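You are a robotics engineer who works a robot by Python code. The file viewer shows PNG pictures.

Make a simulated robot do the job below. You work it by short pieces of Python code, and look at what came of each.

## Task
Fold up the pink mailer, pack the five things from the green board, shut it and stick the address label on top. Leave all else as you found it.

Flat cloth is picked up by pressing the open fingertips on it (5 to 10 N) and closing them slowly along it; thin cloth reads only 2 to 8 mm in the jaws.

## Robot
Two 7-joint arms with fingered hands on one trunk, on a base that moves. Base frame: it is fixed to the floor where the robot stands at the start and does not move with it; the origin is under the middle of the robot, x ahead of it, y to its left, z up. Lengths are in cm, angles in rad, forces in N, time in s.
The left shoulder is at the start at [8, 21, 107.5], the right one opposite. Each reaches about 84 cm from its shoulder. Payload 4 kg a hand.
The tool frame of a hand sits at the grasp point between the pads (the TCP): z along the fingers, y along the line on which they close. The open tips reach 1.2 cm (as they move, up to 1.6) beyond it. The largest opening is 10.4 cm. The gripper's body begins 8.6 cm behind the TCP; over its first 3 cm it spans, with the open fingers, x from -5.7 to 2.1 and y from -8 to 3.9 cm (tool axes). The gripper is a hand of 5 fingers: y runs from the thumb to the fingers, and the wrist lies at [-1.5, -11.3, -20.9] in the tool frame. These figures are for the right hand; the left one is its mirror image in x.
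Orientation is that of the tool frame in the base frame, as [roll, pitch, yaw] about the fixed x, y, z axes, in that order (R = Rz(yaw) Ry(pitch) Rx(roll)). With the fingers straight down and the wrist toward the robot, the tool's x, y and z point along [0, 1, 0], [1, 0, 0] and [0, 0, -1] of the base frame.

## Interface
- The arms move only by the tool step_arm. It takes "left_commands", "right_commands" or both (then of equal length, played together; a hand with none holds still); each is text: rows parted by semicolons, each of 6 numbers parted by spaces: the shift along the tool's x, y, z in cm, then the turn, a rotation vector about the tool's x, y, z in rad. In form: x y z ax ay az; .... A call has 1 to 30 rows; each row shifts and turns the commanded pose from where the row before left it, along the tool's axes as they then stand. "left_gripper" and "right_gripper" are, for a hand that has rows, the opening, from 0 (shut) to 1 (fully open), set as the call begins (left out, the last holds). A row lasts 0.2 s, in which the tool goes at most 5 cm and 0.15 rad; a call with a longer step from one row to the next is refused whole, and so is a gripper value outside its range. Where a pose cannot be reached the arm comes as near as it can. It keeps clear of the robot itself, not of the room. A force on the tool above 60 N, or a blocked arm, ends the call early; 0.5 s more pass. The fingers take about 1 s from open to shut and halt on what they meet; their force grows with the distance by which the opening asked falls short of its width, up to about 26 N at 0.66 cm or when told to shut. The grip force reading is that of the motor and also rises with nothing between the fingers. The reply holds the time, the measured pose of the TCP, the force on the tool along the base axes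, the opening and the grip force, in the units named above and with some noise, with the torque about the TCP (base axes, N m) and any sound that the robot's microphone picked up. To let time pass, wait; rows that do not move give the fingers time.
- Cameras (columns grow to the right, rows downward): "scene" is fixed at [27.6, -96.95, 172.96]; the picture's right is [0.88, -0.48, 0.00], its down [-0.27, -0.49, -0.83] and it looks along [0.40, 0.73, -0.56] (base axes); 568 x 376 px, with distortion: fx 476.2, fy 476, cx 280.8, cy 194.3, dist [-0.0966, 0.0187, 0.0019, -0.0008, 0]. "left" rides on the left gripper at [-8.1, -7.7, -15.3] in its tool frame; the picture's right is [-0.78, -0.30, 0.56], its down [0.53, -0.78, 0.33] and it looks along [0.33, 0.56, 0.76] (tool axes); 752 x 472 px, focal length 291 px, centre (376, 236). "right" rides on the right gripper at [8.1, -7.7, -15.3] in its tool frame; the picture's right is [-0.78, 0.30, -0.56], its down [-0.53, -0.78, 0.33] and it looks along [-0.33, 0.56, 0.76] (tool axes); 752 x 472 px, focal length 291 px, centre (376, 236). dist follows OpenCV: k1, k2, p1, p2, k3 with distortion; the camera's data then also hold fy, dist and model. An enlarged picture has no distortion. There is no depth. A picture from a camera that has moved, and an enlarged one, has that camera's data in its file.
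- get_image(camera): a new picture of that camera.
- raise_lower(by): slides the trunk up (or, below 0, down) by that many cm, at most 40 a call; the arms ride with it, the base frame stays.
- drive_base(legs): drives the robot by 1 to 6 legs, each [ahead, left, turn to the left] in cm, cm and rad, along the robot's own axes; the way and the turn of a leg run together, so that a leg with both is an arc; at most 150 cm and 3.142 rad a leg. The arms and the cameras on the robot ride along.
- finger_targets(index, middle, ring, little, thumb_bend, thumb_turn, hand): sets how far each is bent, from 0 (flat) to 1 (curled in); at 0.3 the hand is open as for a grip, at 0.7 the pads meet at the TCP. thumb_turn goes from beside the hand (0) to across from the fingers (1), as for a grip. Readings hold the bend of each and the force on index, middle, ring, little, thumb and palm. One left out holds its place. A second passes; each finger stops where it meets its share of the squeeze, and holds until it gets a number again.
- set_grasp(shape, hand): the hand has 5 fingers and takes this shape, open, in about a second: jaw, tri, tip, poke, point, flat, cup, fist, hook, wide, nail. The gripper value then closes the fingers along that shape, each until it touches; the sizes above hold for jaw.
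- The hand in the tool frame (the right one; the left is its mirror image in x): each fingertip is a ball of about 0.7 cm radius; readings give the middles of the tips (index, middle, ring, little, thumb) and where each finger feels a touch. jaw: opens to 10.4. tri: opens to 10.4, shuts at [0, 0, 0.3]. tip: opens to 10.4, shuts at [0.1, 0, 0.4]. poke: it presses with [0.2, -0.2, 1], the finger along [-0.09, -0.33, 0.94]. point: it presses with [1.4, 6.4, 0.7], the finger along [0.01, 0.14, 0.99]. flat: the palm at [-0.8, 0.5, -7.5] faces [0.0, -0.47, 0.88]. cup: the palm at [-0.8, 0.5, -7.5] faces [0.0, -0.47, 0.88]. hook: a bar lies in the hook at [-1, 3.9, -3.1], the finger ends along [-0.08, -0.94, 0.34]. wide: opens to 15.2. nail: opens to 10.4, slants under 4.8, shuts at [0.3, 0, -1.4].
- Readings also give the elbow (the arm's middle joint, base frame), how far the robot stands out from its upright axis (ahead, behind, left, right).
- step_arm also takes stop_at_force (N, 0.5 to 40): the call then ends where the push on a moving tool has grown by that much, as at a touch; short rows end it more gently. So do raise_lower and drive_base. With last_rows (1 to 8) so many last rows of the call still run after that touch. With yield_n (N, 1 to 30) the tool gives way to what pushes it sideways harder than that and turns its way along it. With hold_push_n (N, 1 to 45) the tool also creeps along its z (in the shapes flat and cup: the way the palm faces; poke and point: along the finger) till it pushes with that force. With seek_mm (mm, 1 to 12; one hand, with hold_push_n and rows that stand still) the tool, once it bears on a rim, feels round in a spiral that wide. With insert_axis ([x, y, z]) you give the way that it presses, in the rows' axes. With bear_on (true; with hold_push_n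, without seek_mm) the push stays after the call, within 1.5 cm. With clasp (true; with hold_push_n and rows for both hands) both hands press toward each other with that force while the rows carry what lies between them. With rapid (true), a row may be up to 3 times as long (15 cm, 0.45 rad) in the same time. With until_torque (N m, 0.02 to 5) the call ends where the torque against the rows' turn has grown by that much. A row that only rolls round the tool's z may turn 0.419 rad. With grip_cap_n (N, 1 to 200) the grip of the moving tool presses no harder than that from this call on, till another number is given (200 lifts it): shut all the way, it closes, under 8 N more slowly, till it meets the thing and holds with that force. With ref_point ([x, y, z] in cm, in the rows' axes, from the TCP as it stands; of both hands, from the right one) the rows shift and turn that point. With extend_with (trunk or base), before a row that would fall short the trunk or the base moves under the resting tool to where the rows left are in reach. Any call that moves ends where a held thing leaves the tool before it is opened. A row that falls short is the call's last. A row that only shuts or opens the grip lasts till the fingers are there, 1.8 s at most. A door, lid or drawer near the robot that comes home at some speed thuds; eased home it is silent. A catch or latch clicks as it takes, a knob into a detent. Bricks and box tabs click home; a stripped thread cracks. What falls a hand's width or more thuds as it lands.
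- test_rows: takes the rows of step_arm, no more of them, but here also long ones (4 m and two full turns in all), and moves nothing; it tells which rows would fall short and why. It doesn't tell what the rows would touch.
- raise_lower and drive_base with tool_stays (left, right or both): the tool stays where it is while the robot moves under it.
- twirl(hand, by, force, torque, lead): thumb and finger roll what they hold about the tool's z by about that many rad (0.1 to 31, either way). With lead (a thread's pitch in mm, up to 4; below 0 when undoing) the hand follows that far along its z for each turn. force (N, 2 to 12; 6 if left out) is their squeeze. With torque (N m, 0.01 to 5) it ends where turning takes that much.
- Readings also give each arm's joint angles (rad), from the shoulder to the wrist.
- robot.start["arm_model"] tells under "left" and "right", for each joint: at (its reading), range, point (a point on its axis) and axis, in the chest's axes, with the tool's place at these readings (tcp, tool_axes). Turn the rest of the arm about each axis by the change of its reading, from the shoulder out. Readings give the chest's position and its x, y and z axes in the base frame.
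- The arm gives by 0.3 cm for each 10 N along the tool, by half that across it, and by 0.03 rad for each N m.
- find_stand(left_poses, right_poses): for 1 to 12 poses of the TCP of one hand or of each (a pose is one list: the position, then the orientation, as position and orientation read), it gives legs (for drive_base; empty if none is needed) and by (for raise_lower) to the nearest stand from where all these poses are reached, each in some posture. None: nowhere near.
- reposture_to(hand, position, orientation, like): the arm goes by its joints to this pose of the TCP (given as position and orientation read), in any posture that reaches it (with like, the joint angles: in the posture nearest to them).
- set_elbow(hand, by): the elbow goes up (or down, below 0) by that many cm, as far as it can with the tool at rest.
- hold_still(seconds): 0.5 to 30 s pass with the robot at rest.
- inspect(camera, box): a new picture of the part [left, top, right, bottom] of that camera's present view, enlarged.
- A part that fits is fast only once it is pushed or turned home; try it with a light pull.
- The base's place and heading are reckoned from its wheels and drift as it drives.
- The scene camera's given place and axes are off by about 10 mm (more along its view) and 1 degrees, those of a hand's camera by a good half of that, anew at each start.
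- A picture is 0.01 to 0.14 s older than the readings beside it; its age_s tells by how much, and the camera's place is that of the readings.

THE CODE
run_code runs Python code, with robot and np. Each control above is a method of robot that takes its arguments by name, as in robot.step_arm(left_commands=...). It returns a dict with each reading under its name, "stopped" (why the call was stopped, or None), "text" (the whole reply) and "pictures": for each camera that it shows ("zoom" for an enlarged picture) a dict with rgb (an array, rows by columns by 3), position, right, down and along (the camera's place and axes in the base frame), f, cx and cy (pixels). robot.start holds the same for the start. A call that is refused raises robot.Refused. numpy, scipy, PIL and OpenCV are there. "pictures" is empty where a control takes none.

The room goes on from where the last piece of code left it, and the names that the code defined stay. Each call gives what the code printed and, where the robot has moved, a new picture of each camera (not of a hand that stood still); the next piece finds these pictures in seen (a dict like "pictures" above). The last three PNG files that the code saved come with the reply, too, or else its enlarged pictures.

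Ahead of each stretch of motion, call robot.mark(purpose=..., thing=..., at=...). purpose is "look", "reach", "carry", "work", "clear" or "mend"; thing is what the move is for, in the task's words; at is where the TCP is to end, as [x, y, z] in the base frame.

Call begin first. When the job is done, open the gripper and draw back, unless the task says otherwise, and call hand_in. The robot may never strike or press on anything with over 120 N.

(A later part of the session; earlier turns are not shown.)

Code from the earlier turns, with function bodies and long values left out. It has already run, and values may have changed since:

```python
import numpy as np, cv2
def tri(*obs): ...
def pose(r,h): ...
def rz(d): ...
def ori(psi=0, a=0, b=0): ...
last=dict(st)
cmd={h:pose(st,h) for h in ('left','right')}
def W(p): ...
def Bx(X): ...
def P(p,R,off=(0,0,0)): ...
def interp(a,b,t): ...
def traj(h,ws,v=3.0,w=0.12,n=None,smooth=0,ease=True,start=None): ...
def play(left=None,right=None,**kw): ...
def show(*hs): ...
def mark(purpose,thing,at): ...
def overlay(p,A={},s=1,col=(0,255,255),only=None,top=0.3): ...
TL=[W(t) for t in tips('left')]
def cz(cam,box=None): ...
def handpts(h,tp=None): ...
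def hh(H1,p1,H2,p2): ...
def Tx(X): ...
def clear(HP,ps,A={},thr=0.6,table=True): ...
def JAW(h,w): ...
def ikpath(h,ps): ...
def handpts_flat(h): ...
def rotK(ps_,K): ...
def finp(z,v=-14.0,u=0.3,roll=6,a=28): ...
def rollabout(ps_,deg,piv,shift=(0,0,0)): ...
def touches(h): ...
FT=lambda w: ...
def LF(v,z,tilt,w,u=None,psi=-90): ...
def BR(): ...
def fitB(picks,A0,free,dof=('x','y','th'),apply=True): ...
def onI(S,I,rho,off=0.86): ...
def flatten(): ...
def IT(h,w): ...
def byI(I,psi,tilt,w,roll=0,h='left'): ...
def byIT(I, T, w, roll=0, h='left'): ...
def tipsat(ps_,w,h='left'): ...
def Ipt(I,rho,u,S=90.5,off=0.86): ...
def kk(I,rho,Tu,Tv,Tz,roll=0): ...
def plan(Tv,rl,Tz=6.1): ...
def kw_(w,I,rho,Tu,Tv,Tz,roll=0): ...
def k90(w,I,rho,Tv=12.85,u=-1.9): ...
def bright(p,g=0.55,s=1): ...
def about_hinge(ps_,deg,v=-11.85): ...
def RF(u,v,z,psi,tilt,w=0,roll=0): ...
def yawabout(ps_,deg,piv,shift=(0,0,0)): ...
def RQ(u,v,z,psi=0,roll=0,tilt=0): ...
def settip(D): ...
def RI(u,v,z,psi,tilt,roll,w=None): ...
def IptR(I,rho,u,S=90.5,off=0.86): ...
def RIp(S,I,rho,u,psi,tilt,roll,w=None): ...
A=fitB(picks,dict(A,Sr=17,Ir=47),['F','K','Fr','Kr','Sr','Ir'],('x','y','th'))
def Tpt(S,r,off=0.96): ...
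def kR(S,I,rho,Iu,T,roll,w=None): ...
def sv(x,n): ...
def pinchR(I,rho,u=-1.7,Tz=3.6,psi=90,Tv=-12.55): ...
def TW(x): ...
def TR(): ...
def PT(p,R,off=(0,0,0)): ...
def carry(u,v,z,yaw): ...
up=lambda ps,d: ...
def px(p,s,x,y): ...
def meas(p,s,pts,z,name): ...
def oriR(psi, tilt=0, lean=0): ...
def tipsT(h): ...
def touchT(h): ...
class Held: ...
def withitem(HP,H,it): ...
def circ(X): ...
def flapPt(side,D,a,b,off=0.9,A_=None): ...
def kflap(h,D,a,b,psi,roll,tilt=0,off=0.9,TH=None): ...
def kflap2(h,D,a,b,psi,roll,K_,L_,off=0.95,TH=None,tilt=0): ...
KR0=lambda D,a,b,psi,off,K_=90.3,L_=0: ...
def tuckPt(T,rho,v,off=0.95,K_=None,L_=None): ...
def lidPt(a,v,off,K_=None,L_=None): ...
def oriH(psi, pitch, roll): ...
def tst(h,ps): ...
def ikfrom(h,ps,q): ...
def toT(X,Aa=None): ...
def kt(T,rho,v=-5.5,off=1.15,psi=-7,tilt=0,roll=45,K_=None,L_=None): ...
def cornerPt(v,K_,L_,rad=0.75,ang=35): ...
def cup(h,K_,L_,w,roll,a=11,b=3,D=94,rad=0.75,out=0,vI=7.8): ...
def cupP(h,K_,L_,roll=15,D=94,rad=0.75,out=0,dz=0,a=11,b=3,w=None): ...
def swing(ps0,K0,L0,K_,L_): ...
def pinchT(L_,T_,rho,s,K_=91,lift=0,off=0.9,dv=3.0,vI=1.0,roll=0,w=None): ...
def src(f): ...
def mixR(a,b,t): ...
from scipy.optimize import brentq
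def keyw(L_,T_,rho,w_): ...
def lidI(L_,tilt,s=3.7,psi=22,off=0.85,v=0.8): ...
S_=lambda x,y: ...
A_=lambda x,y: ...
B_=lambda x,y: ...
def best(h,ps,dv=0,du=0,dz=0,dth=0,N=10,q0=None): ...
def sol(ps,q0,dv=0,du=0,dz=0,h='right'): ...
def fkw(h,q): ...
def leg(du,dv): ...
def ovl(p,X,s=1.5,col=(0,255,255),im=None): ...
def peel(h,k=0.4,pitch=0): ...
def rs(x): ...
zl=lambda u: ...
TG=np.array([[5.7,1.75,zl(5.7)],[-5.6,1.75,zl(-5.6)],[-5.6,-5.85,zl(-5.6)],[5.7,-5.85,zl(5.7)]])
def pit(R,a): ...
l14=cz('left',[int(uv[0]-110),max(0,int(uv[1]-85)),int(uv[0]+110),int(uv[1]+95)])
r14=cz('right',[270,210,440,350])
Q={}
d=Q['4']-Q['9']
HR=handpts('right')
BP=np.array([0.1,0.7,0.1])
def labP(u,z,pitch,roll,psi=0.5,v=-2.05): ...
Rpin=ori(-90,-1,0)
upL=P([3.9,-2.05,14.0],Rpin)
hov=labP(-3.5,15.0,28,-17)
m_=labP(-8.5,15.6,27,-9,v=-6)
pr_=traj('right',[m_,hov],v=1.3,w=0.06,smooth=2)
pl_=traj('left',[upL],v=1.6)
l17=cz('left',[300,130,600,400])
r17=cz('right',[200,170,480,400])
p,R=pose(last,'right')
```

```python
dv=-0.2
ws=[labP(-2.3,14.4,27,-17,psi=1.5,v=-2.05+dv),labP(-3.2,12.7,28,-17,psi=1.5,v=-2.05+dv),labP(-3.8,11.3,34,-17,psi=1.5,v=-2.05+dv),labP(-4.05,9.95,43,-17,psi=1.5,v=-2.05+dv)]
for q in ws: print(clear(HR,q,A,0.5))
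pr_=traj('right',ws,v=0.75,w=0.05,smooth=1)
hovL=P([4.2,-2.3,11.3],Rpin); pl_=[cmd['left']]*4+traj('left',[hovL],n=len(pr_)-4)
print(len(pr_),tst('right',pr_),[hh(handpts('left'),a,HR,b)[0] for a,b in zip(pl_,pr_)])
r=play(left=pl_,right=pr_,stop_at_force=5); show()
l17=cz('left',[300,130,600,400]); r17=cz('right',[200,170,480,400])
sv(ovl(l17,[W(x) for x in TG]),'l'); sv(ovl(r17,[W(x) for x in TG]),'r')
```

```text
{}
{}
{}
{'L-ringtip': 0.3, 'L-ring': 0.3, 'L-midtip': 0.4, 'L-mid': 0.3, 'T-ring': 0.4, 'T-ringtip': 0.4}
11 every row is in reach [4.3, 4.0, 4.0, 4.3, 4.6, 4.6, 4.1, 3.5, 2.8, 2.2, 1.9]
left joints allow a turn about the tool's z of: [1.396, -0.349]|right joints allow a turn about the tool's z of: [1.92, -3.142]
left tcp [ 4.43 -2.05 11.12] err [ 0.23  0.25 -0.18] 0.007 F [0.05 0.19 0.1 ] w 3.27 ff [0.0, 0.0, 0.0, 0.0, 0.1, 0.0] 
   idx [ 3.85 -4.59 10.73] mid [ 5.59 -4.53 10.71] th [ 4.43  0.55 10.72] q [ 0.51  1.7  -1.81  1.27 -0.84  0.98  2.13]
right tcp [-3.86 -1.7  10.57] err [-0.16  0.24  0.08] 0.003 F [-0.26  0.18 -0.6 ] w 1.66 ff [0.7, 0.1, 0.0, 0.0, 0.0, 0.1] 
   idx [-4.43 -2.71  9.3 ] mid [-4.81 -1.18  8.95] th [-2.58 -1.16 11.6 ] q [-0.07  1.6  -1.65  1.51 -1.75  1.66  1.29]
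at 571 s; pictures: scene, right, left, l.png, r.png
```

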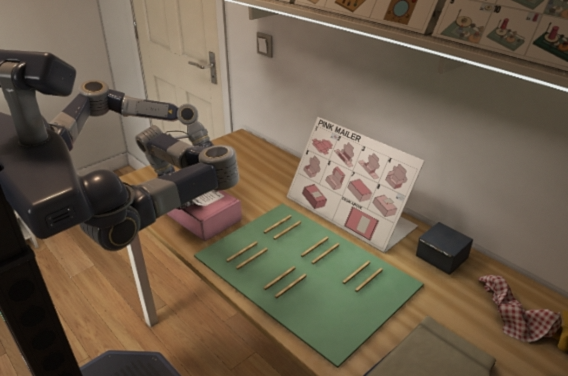

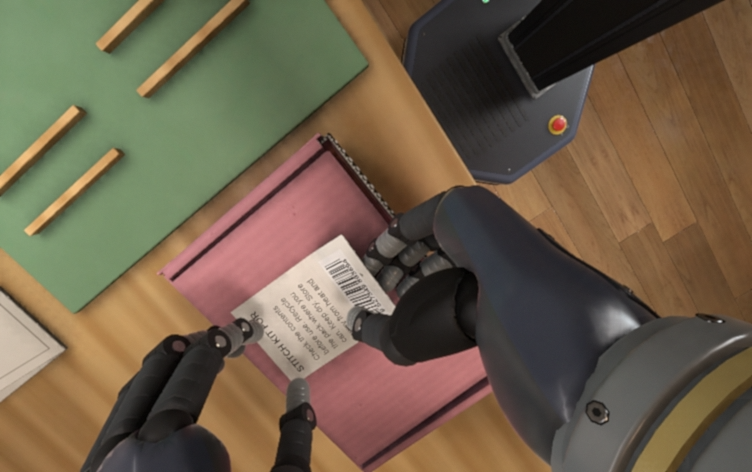

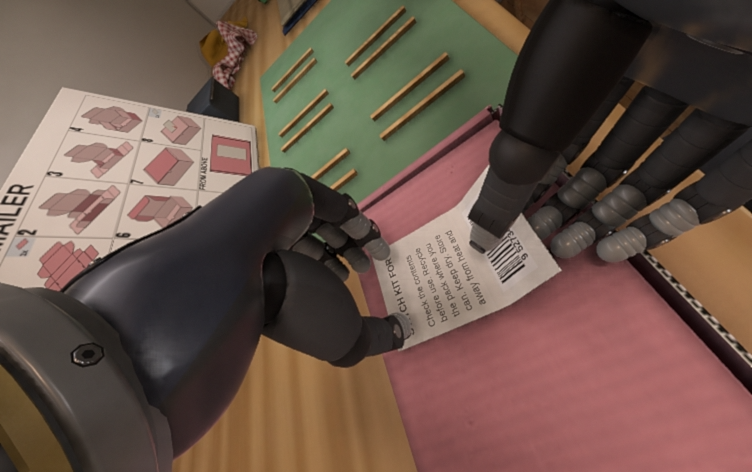

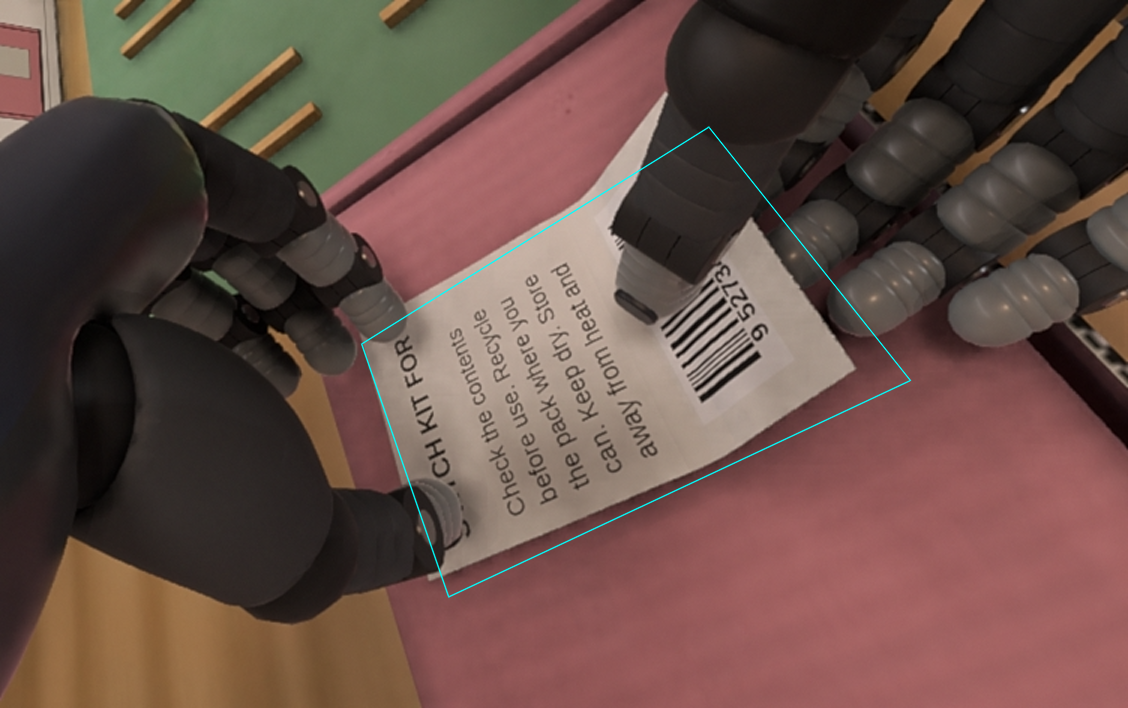

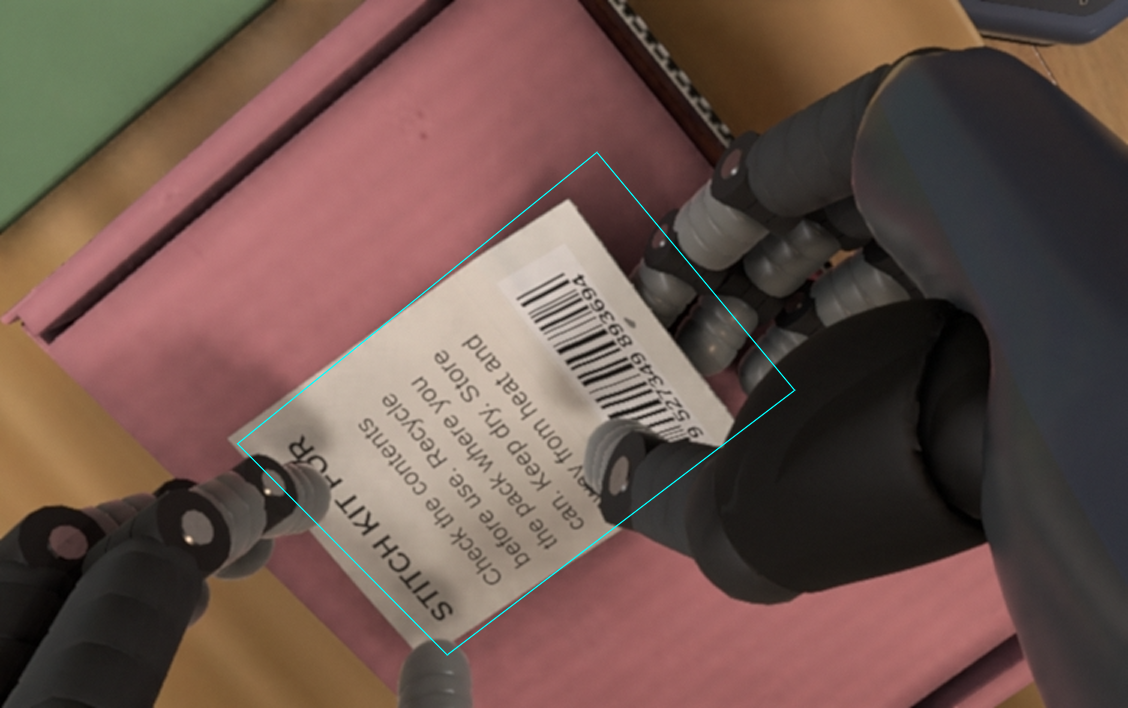

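```python
cmd['right']=pose(last,'right'); HR=handpts('right')
def stamp(u,w,dz=0,b=-15,v=-2.15,psi=-90,tilt=0):
    R_=ori(psi,tilt,b); t=JAW('left',w); return P([u,v,zl(u)+0.1+0.87+dz],R_,(t[0]+t[4])/2)
for b in (-10,-20,-28):
  for psi in (-90,-97):
    o=[]
    for u,w in ((4.3,3.5),(2.7,0.3),(1.0,3.5),(0.3,3.5)):
        q=stamp(u,w,0,b,psi=psi); o.append((hh(handpts('left',JAW('left',w)),q,HR,cmd['right'])[0],hh(handpts('left',JAW('left',w)),up(q,1.2),HR,cmd['right'])[0]))
    print(b,psi,o,tipsat(q,3.5)[[0,1,4]].ravel(),tst('left',[interp(cmd['left'],q,0.33),interp(cmd['left'],q,0.66),q])[:150])
```

```text
-10 -90 [(5.4, 5.3), (3.9, 3.9), (2.4, 2.4), (1.9, 1.8)] [-0.   -4.65  8.72  1.66 -4.64  8.39  0.6   0.34  8.71] every row is in reach
-10 -97 [(6.1, 5.7), (4.2, 3.9), (3.1, 3.0), (2.4, 2.3)] [-0.31 -4.59  8.72  1.35 -4.79  8.39  0.91  0.29  8.71] every row is in reach
-20 -90 [(6.2, 5.8), (4.4, 4.0), (3.2, 2.8), (2.5, 2.2)] [ 0.   -4.65  8.77  1.58 -4.65  8.15  0.6   0.34  8.66] every row is in reach
-20 -97 [(6.1, 5.7), (4.3, 3.8), (3.4, 3.1), (2.8, 2.4)] [-0.3  -4.59  8.77  1.27 -4.78  8.15  0.9   0.29  8.66] every row is in reach
-28 -90 [(6.2, 5.8), (4.4, 4.0), (3.3, 2.8), (2.8, 2.2)] [ 0.01 -4.65  8.81  1.49 -4.65  7.98  0.59  0.34  8.62] every row is in reach
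-28 -97 [(6.1, 5.7), (4.3, 3.8), (3.6, 3.1), (3.0, 2.5)] [-0.29 -4.59  8.81  1.18 -4.77  7.98  0.89  0.29  8.62] every row is in reach
at 571 s; pictures: scene
```

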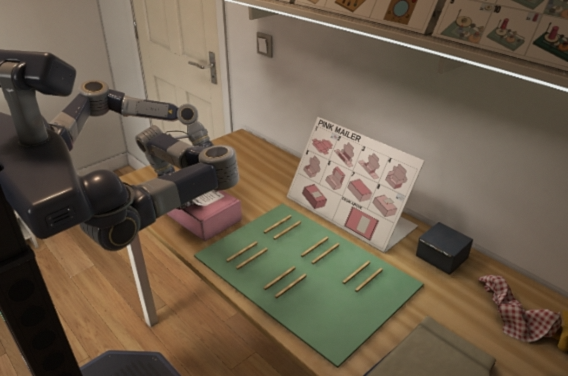

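```python
def stamp(u,w,dz=0,b=-8,v=-2.15,psi=-100,tilt=None):
    t=JAW('left',w)
    if tilt is None: tilt=brentq(lambda a:(ori(psi,a,b)@(t[1]-t[4]))[2],-30,30) if w>2 else TL
    return P([u,v,zl(u)+0.1+0.87+dz],ori(psi,tilt,b),(t[1]+t[4])/2)
TL=brentq(lambda a:(ori(-100,a,-8)@(JAW('left',3.5)[1]-JAW('left',3.5)[4]))[2],-30,30); print(TL)
def dab(u,w,N=14,lift=1.0,v=-2.15,first=False,**kw):
    top=stamp(u,w,lift,v=v,**kw); a=stamp(u,w,0.35,v=v,**kw); b_=stamp(u,w,-0.6,v=v,**kw)
    c0=cmd['left']; ws=([] if first else [up(c0,lift+0.2)])+[top,a]
    pa=traj('left',ws,v=1.2,smooth=1); pa+=traj('left',[b_],v=0.25,ease=False,start=a)
    mark('work','address label',b_[0])
    if not first: 
        r=play(left=[up(c0,0.6),up(c0,lift+0.2)]); pa=traj('left',[top,a],v=1.2,smooth=1)+traj('left',[b_],v=0.25,ease=False,start=a)
    r=play(left=pa,left_gripper=(w+0.15)/10.4,stop_at_force=4)
    r=play(left=[cmd['left']]*5,hold_push_n=N,bear_on=True); 
    print('F',np.array(last['left_ft_force'])@BR(),last['left_finger forces'],[None if t is None else t.round(2).tolist() for t in touches('left')],'R',last['right_finger forces'][0],last['right_ft_force'],r.get('heard'))
dab(4.2,3.5,first=True)
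l17=cz('left',[300,130,600,400]); r17=cz('right',[200,170,480,400])
sv(ovl(l17,[W(x) for x in TG]),'l'); sv(ovl(r17,[W(x) for x in TG]),'r')
```

```text
3.3817382015974062
STOP: stopped in row 7 (left hand): the force on the tool changed by as much as was asked; the commanded pose now lies on the row's line, as far along as the tool got
left joints allow a turn about the tool's z of: [0.873, -0.698]|stopped in row 7 (left hand): the force on the tool changed by as much as was asked; the commanded pose now lies on the row's line, as far along as the tool got
left joints allow a turn about the tool's z of: [0.873, -0.698]
F [ 1.68  1.5  16.1 ] [0.1, 0.1, 0.0, 0.1, 15.0, 0.0] [None, None, None, None, [4.65, 1.11, 7.88]] R 0.4 [0.3, -0.7, 0.8] None
at 575 s; pictures: scene, left, l.png, r.png
```

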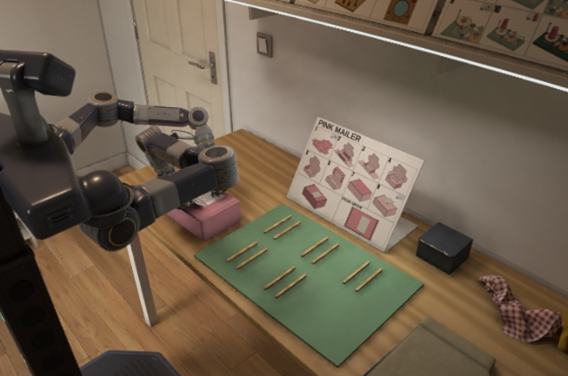

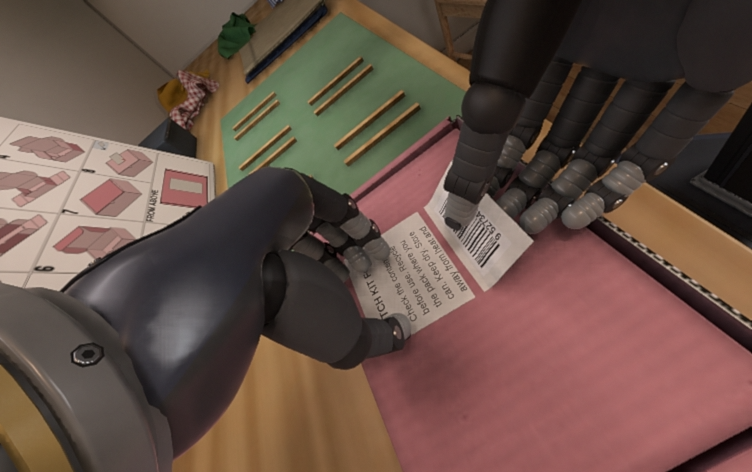

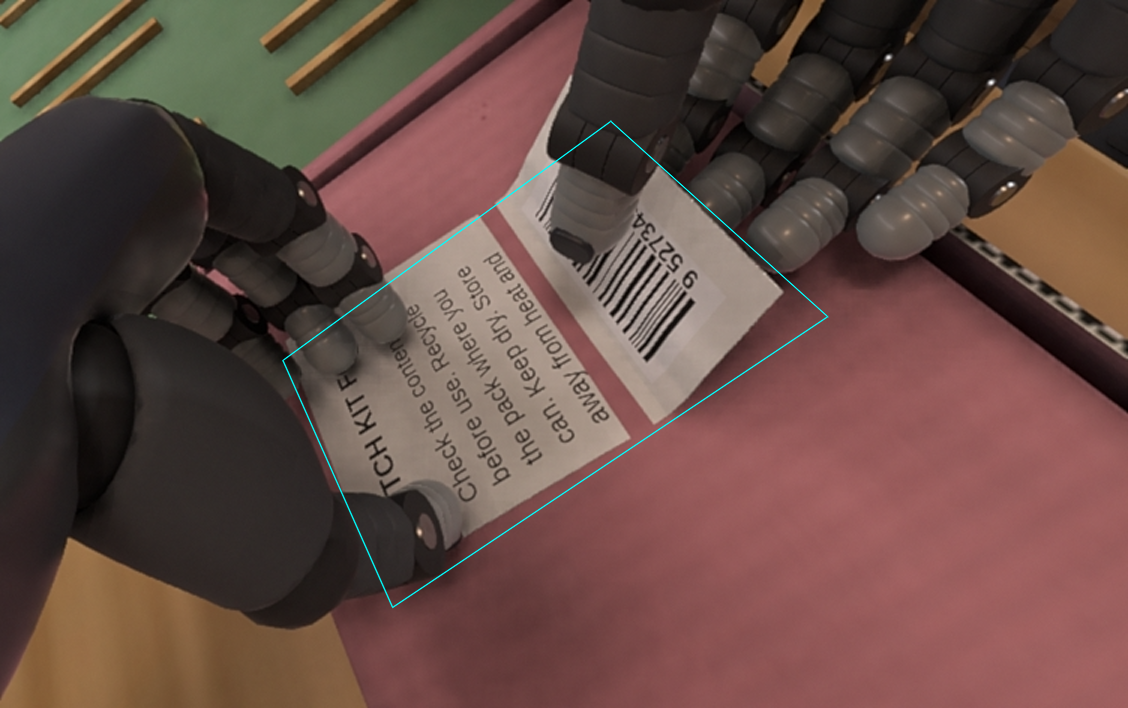

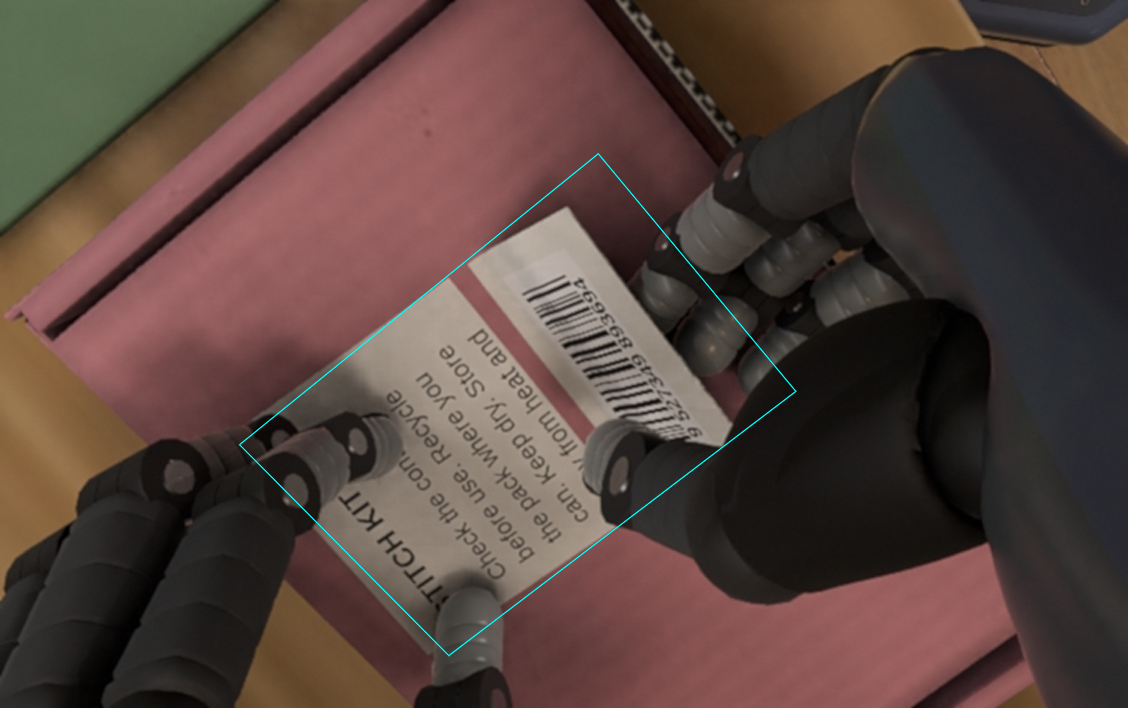

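```python
TL=-3.5
q=stamp(0.6,1.4,0,v=-2.7); print(hh(handpts('left',JAW('left',1.4)),up(q,1),HR,cmd['right']),tipsat(q,1.4)[[0,1,4]])
dab(0.6,1.4,v=-2.7)
l17=cz('left',[300,130,600,400]); r17=cz('right',[200,170,480,400])
sv(ovl(l17,[W(x) for x in TG]),'l'); sv(ovl(r17,[W(x) for x in TG]),'r')
```

```text
(1.4, np.str_('thtip'), np.str_('thtip')) [[-0.79 -3.92  8.77]
 [ 0.86 -4.21  8.49]
 [ 0.34 -1.19  8.96]]
left joints allow a turn about the tool's z of: [0.873, -0.698]
STOP: stopped in row 6 (left hand): the force on the tool changed by as much as was asked; the commanded pose now lies on the row's line, as far along as the tool got
left joints allow a turn about the tool's z of: [1.222, -0.524]|stopped in row 6 (left hand): the force on the tool changed by as much as was asked; the commanded pose now lies on the row's line, as far along as the tool got
left joints allow a turn about the tool's z of: [1.222, -0.524]
F [ 2.29 -1.8  16.4 ] [0.0, 13.9, 1.9, 0.0, 0.0, 0.0] [None, [1.07, -4.05, 7.77], [2.68, -4.7, 7.85], None, None] R 0.0 [-0.9, -0.3, 0.1] None
at 580 s; pictures: scene, left, l.png, r.png
```

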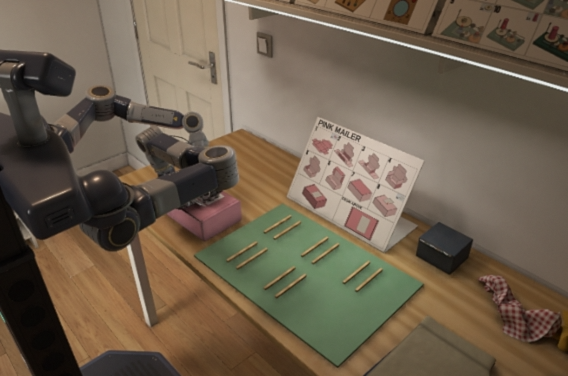

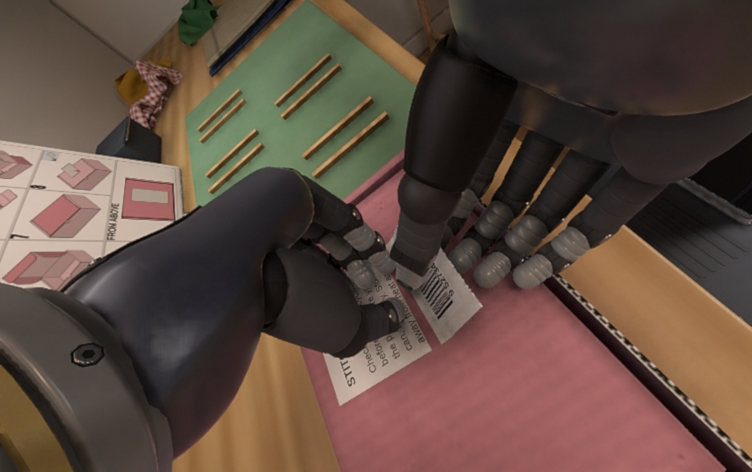

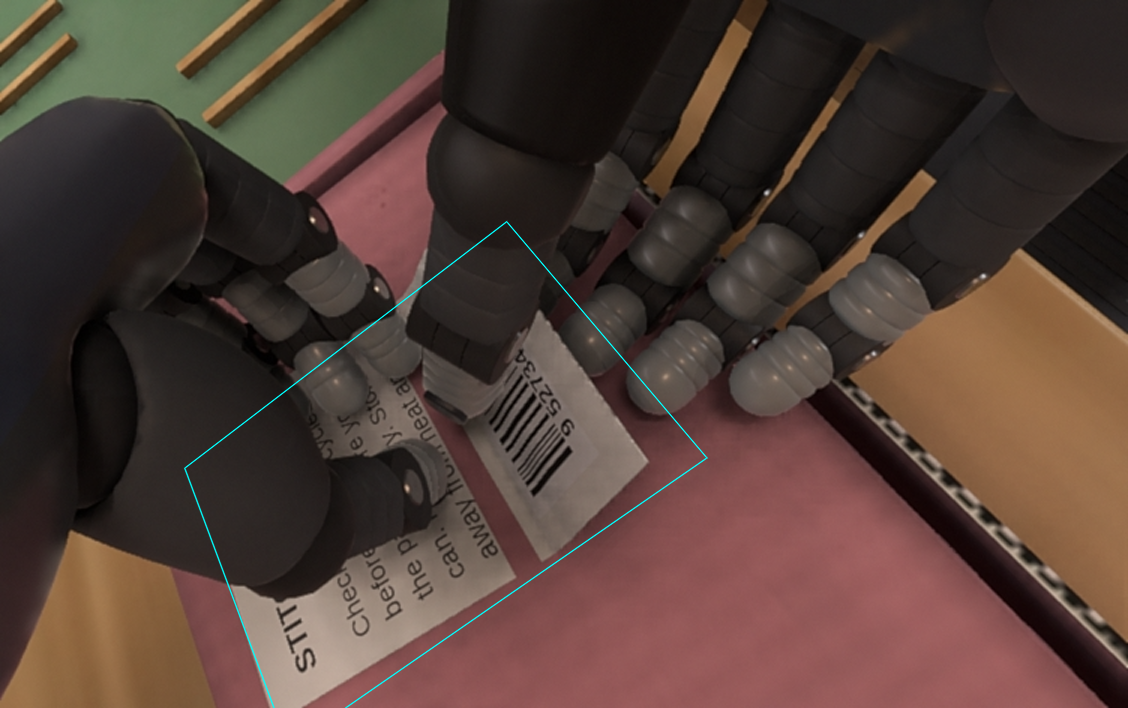

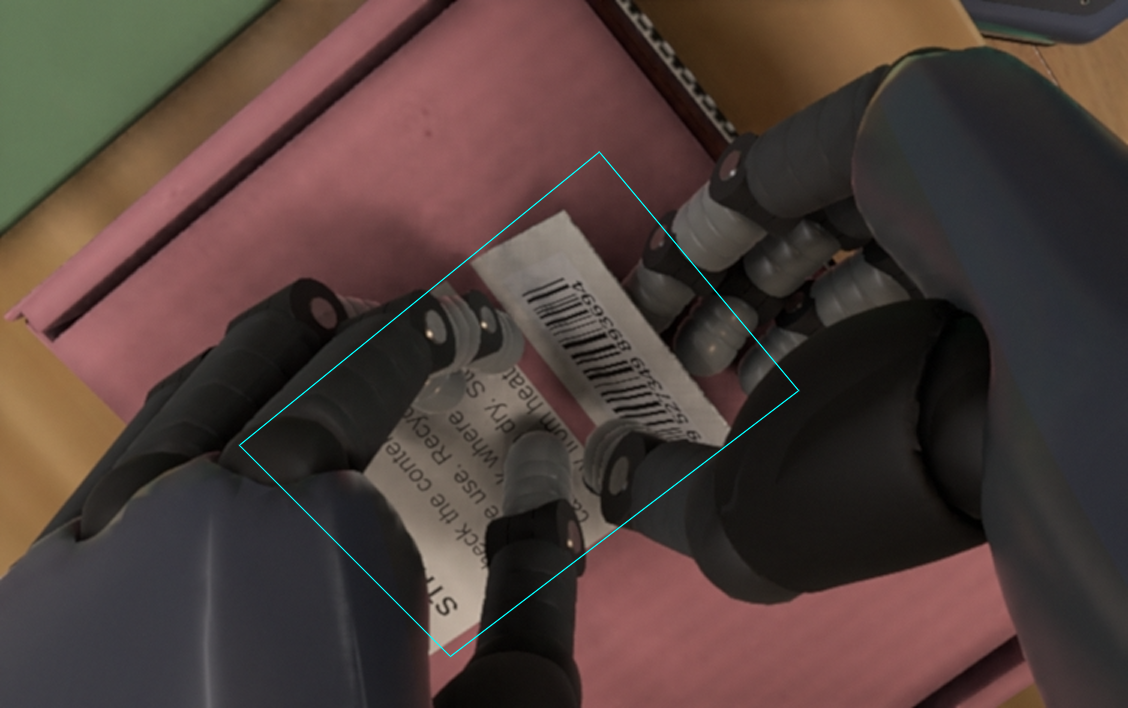

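```python
cmd['right']=pose(last,'right'); pc,Rc=cmd['right']
a2=(pc+BR()@[-2.2,0,0.25],Rc); print(clear(HR,a2,A,0.6))
mark('clear','address label',a2[0])
r=play(right=traj('right',[a2],v=0.35,ease=False),stop_at_force=4); show()
l17=cz('left',[300,130,600,400]); r17=cz('right',[200,170,480,400])
sv(ovl(l17,[W(x) for x in TG]),'l'); sv(ovl(r17,[W(x) for x in TG]),'r')
```

```text
{'F-midtip': 0.5, 'F-mid': 0.5}
right joints allow a turn about the tool's z of: [1.92, -3.142]
left tcp [-0.07 -2.8   9.21] err [-0.04  0.03  0.21] 0.006 F [ 1.43  1.36 12.7 ] w 1.55 ff [0.1, 13.3, 0.0, 0.0, 0.1, 0.0] 
   idx [-0.94 -4.12  8.83] mid [ 0.8  -4.26  8.61] th [ 0.1  -1.24  8.98] q [ 0.45  1.65 -1.82  1.24 -0.81  1.15  2.05]
right tcp [-6.08 -1.8  10.7 ] err [-0.05 -0.02 -0.09] 0.001 F [-0.44 -0.08  0.2 ] w 1.59 ff [0.0, 0.1, 0.0, 0.0, 0.0, 0.1] 
   idx [-6.71 -2.98  9.43] mid [-7.03 -1.28  9.08] th [-4.81 -1.26 11.73] q [-0.07  1.6  -1.65  1.58 -1.74  1.67  1.36]
at 582 s; pictures: scene, right, l.png, r.png
```

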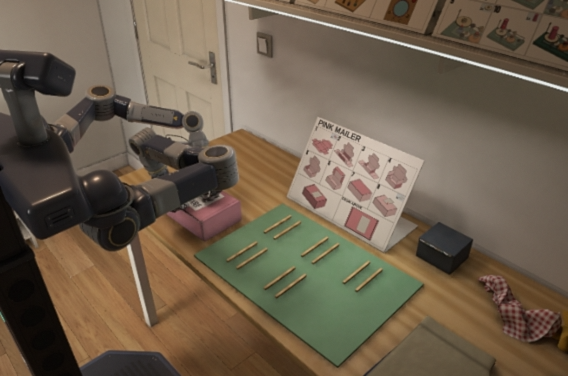

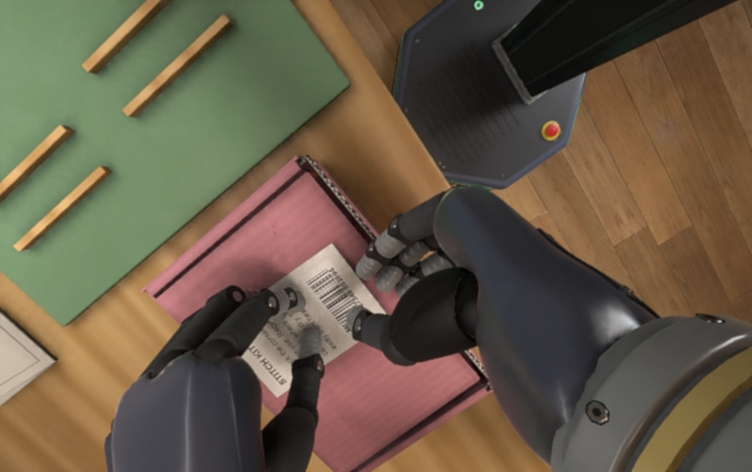

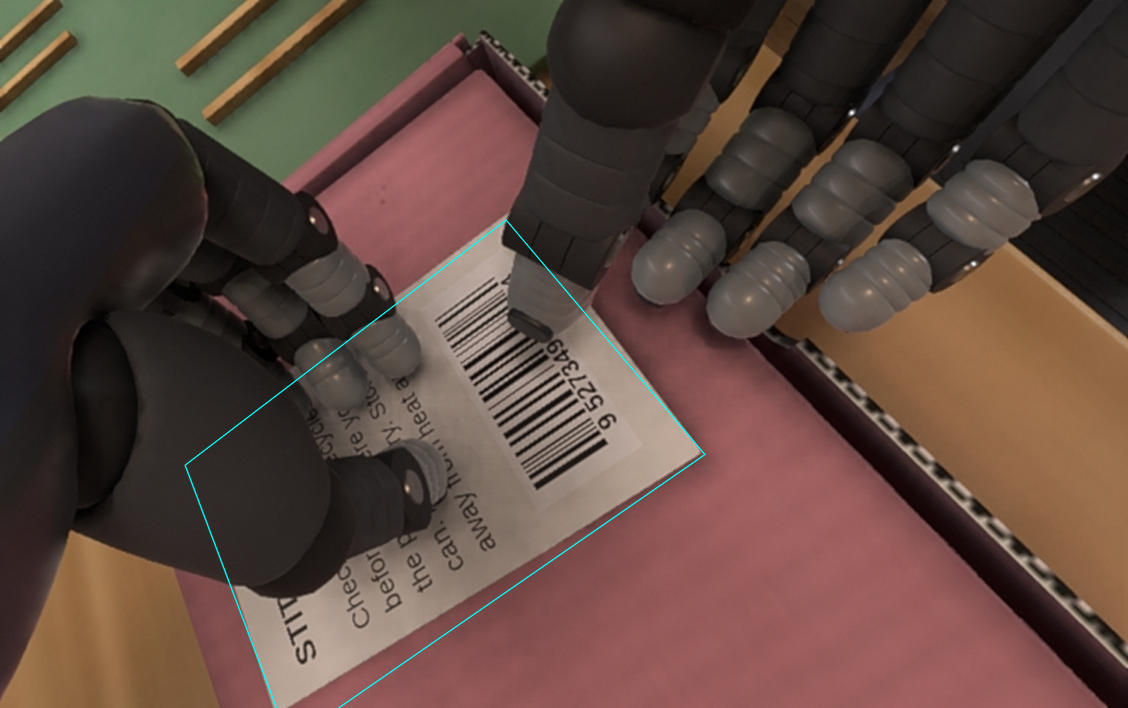

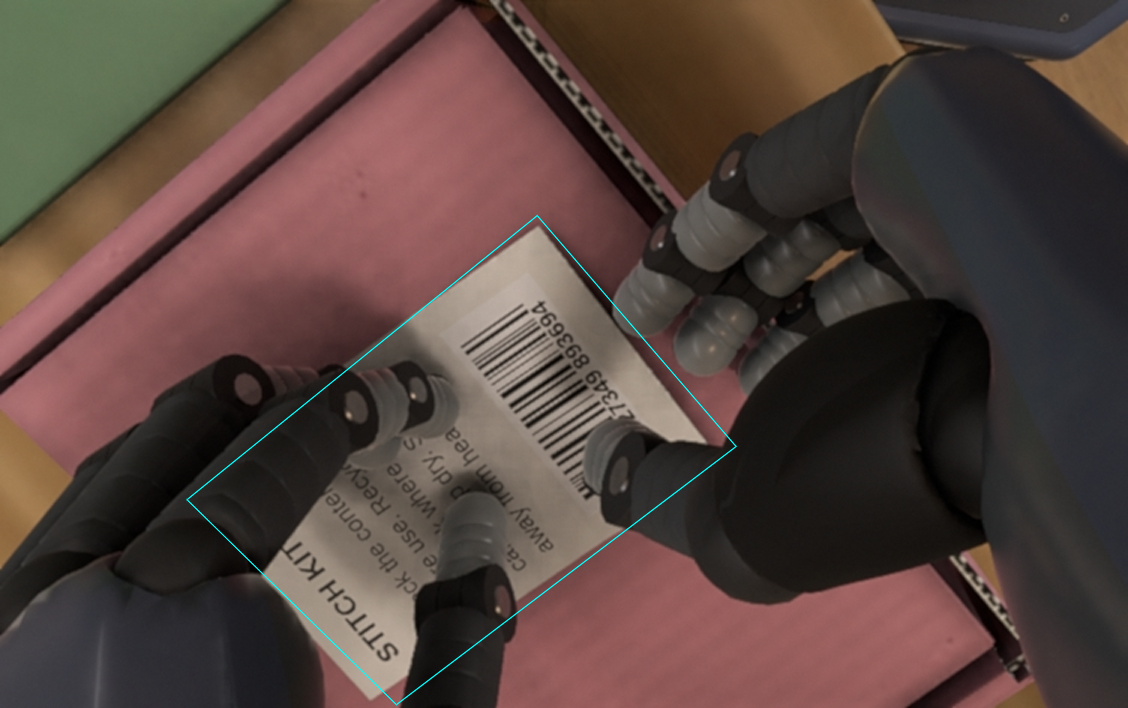

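```python
cmd['right']=pose(last,'right')
b1=(cmd['right'][0]+BR()@[-2.5,-1,3],cmd['right'][1]); b2=P([-12,-12,20],oriH(5,40,180)@rz(-8))
pa=traj('right',[b1,b2],v=2.8,smooth=2); print(tst('right',pa))
mark('clear','address label',b2[0])
r=play(right=pa[:2]); r=play(right=pa[2:],right_gripper=8/15.2); show('right')
rb=cz('right'); 
cmd['left']=pose(last,'left'); pc,Rc=cmd['left']
g=(pc+BR()@[3.2,-0.4,0.08],Rc); mark('work','address label',g[0])
r=play(left=[cmd['left']]+traj('left',[g],v=0.55,ease=False),hold_push_n=7,bear_on=True); show('left'); print(touches('left'))
ra=cz('right'); sv(ovl(ra,[W(x) for x in TG],im=overlay(ra,A,1.5,col=(255,255,0),only=('L',),top=0)),'r'); sv(ovl(rb,[W(x) for x in TG],im=overlay(rb,A,1.5,col=(255,255,0),only=('L',),top=0)),'b')
```

```text
every row is in reach
right joints allow a turn about the tool's z of: [1.92, -2.094]
right joints allow a turn about the tool's z of: [1.745, -1.047]
right tcp [-12.   -11.92  19.88] err [ 0.    0.08 -0.12] 0.005 F [-0.12 -0.07 -0.6 ] w 8.14 ff [0.0, 0.0, 0.1, 0.0, 0.1, 0.1] 
   idx [-14.48 -13.47  16.1 ] mid [-14.84 -11.77  15.93] th [ -8.84 -10.94  23.34] q [ 0.35  1.81 -1.37  2.07 -1.5   1.72  1.5 ]
left joints allow a turn about the tool's z of: [0.873, -0.698]
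left tcp [ 2.83 -3.16  9.3 ] err [0. 0. 0.] 0.000 F [-2.42 -1.18  8.9 ] w 1.57 ff [0.0, 8.6, 0.0, 0.0, 0.0, 0.0] 
   idx [ 1.94 -4.47  8.92] mid [ 3.56 -5.09  8.61] th [ 3.   -1.59  9.09] q [ 0.36  1.62 -1.81  1.05 -0.79  1.24  1.98]
[None, array([ 3.99, -4.85,  7.8 ]), None, None, None]
at 587 s; pictures: scene, right, left, r.png, b.png
```

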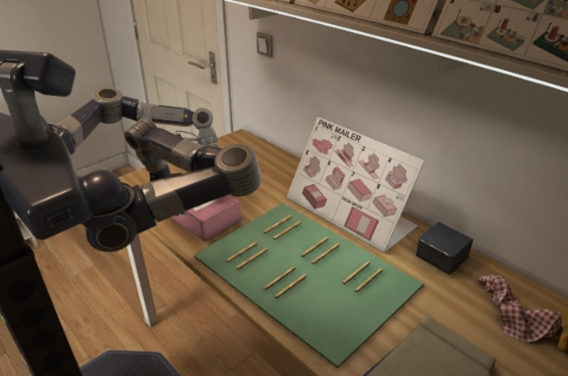

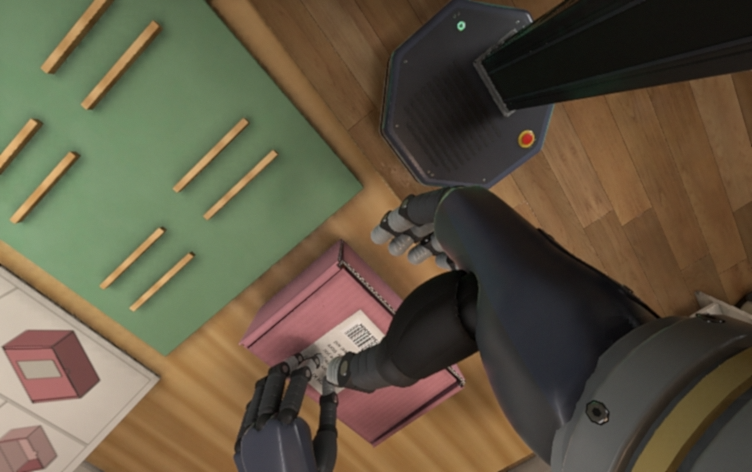

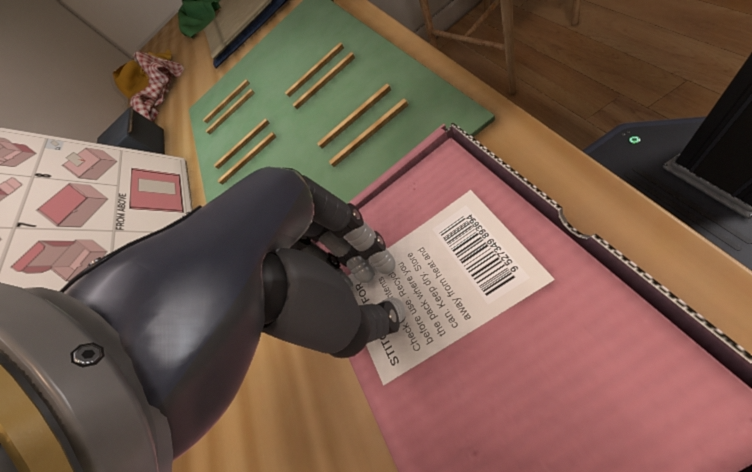

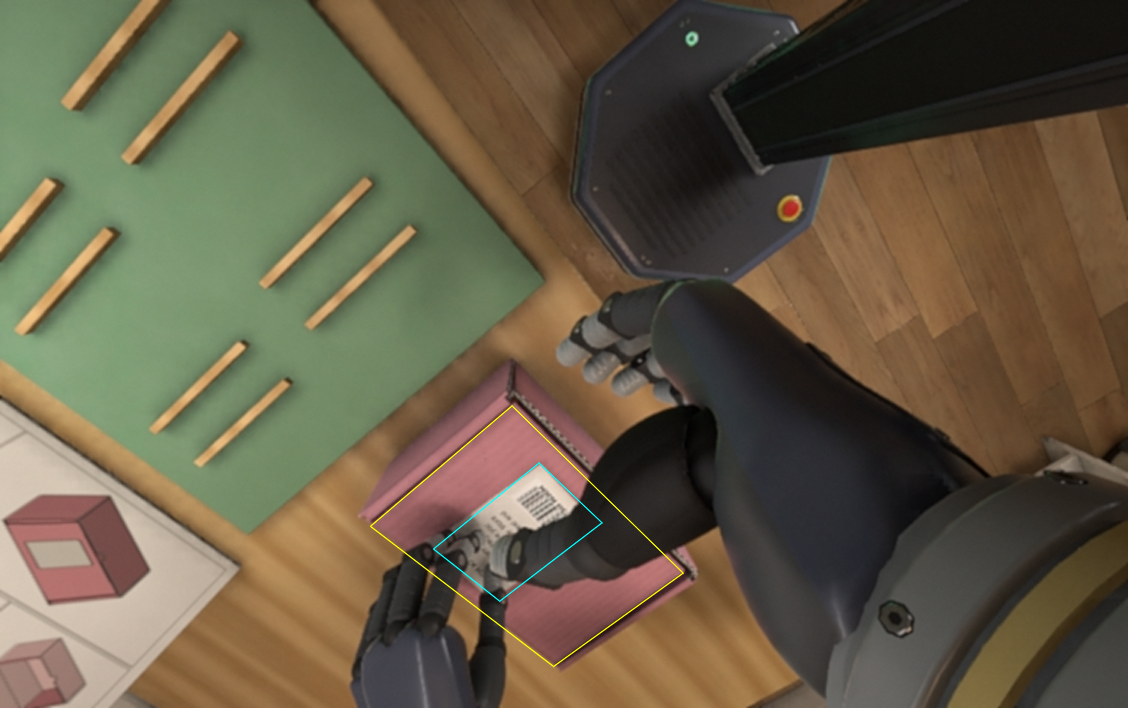

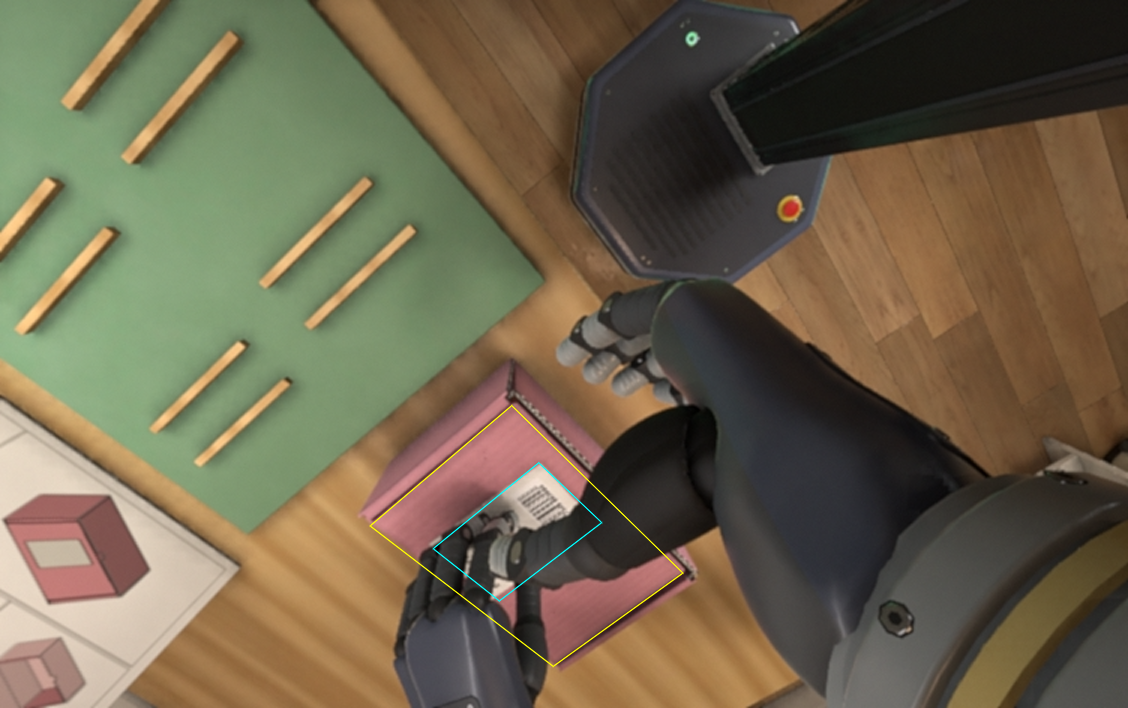

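```python
cmd['left']=pose(last,'left'); pc,Rc=cmd['left']; t0=touches('left')[1]
pts=[(4.2,-2.1),(4.2,0.4),(-4.1,0.4),(-4.1,-2.1),(1.5,-2.1),(1.2,-4.6),(-4.2,-4.6)]
ws=[(pc+BR()@[u-t0[0],v-t0[1],0.025*(u-t0[0])],Rc) for u,v in pts]
pa=traj('left',ws,v=1.15,smooth=0); print(len(pa),tst('left',pa[:30]),min(hh(handpts('left'),q,handpts('right'),pose(last,'right'))[0] for q in pa))
mark('work','address label',ws[-1][0])
if len(pa)>30: pa=traj('left',ws,n=30)
r=play(left=pa,hold_push_n=8,bear_on=True); show('left'); print(touches('left'))
ra=cz('right',[220,220,490,460]); sv(ovl(ra,[W(x) for x in TG],im=overlay(ra,A,1.5,col=(255,255,0),only=('L',),top=0)),'r')
```

```text
27 every row is in reach 6.5
left joints allow a turn about the tool's z of: [2.967, -0.349]
left tcp [-5.09 -3.01  8.99] err [0. 0. 0.] 0.000 F [ 2.13 -0.92  4.8 ] w 1.52 ff [0.0, 5.0, 0.1, 0.0, 0.1, 0.1] 
   idx [-5.96 -4.33  8.6 ] mid [-4.34 -4.94  8.29] th [-4.92 -1.44  8.78] q [ 0.52  1.69 -1.84  1.47 -0.83  1.03  2.15]
[None, array([-4.12, -4.86,  7.39]), None, None, None]
at 593 s; pictures: scene, left, r.png
```

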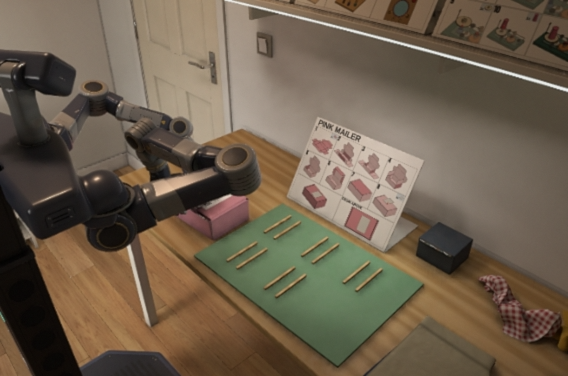

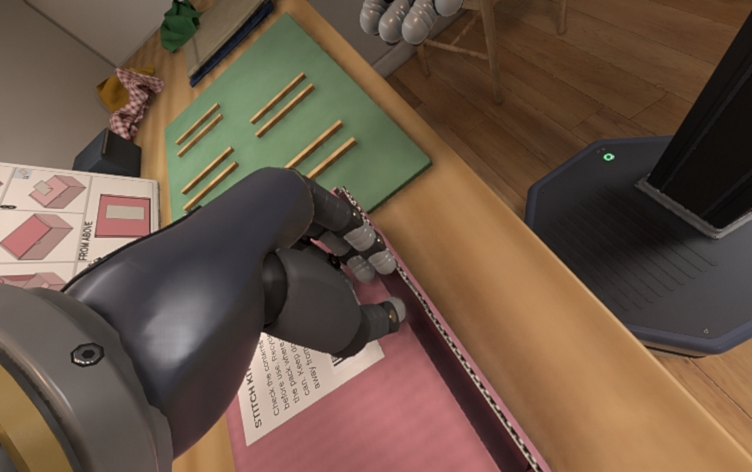

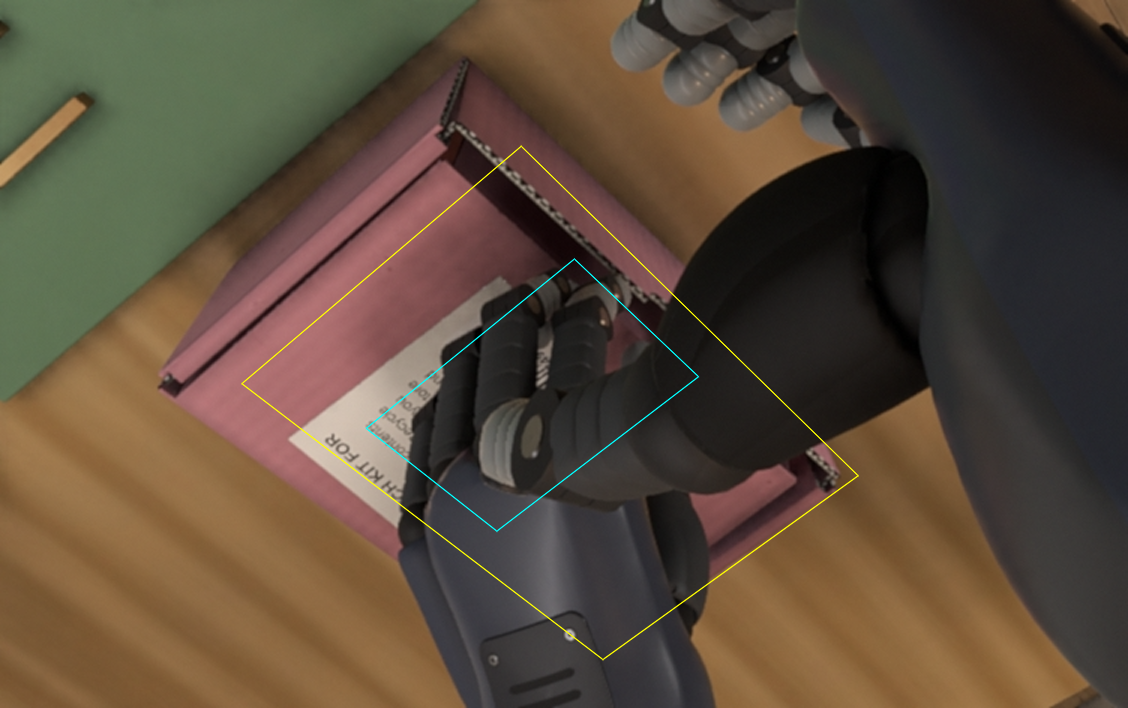

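```python
cmd['left']=pose(last,'left')
g=P([1,9,19],ori(-88,15,0)); pa=traj('left',[up(cmd['left'],3),g],v=2.8,smooth=2); print(tst('left',pa))
mark('clear','address label',g[0])
r=play(left=pa); show('left')
l18=cz('left',[330,120,660,440]); sv(overlay(l18,A,1.5,col=(255,255,0),only=('L',),top=0),'l')
r18=cz('right',[220,220,490,460]); sv(cv2.resize(r18['rgb'],None,fx=1.5,fy=1.5,interpolation=cv2.INTER_CUBIC),'r')
s18=cz('scene',[165,175,265,250]); sv(cv2.resize(s18['rgb'],None,fx=1.6,fy=1.6,interpolation=cv2.INTER_CUBIC),'s')
```

```text
every row is in reach
left joints allow a turn about the tool's z of: [2.443, -0.349]
left tcp [ 1.19  9.25 18.81] err [ 0.19  0.25 -0.19] 0.001 F [ 0.19 -0.05  0.4 ] w 1.5 ff [0.0, 0.0, 0.1, 0.0, 0.1, 0.0] 
   idx [ 0.68  7.7  18.8 ] mid [ 2.32  7.69 18.84] th [ 1.06 10.67 18.12] q [ 0.99  1.66 -1.59  1.43 -0.64  1.16  1.9 ]
at 595 s; pictures: scene, left, l.png, r.png, s.png
```

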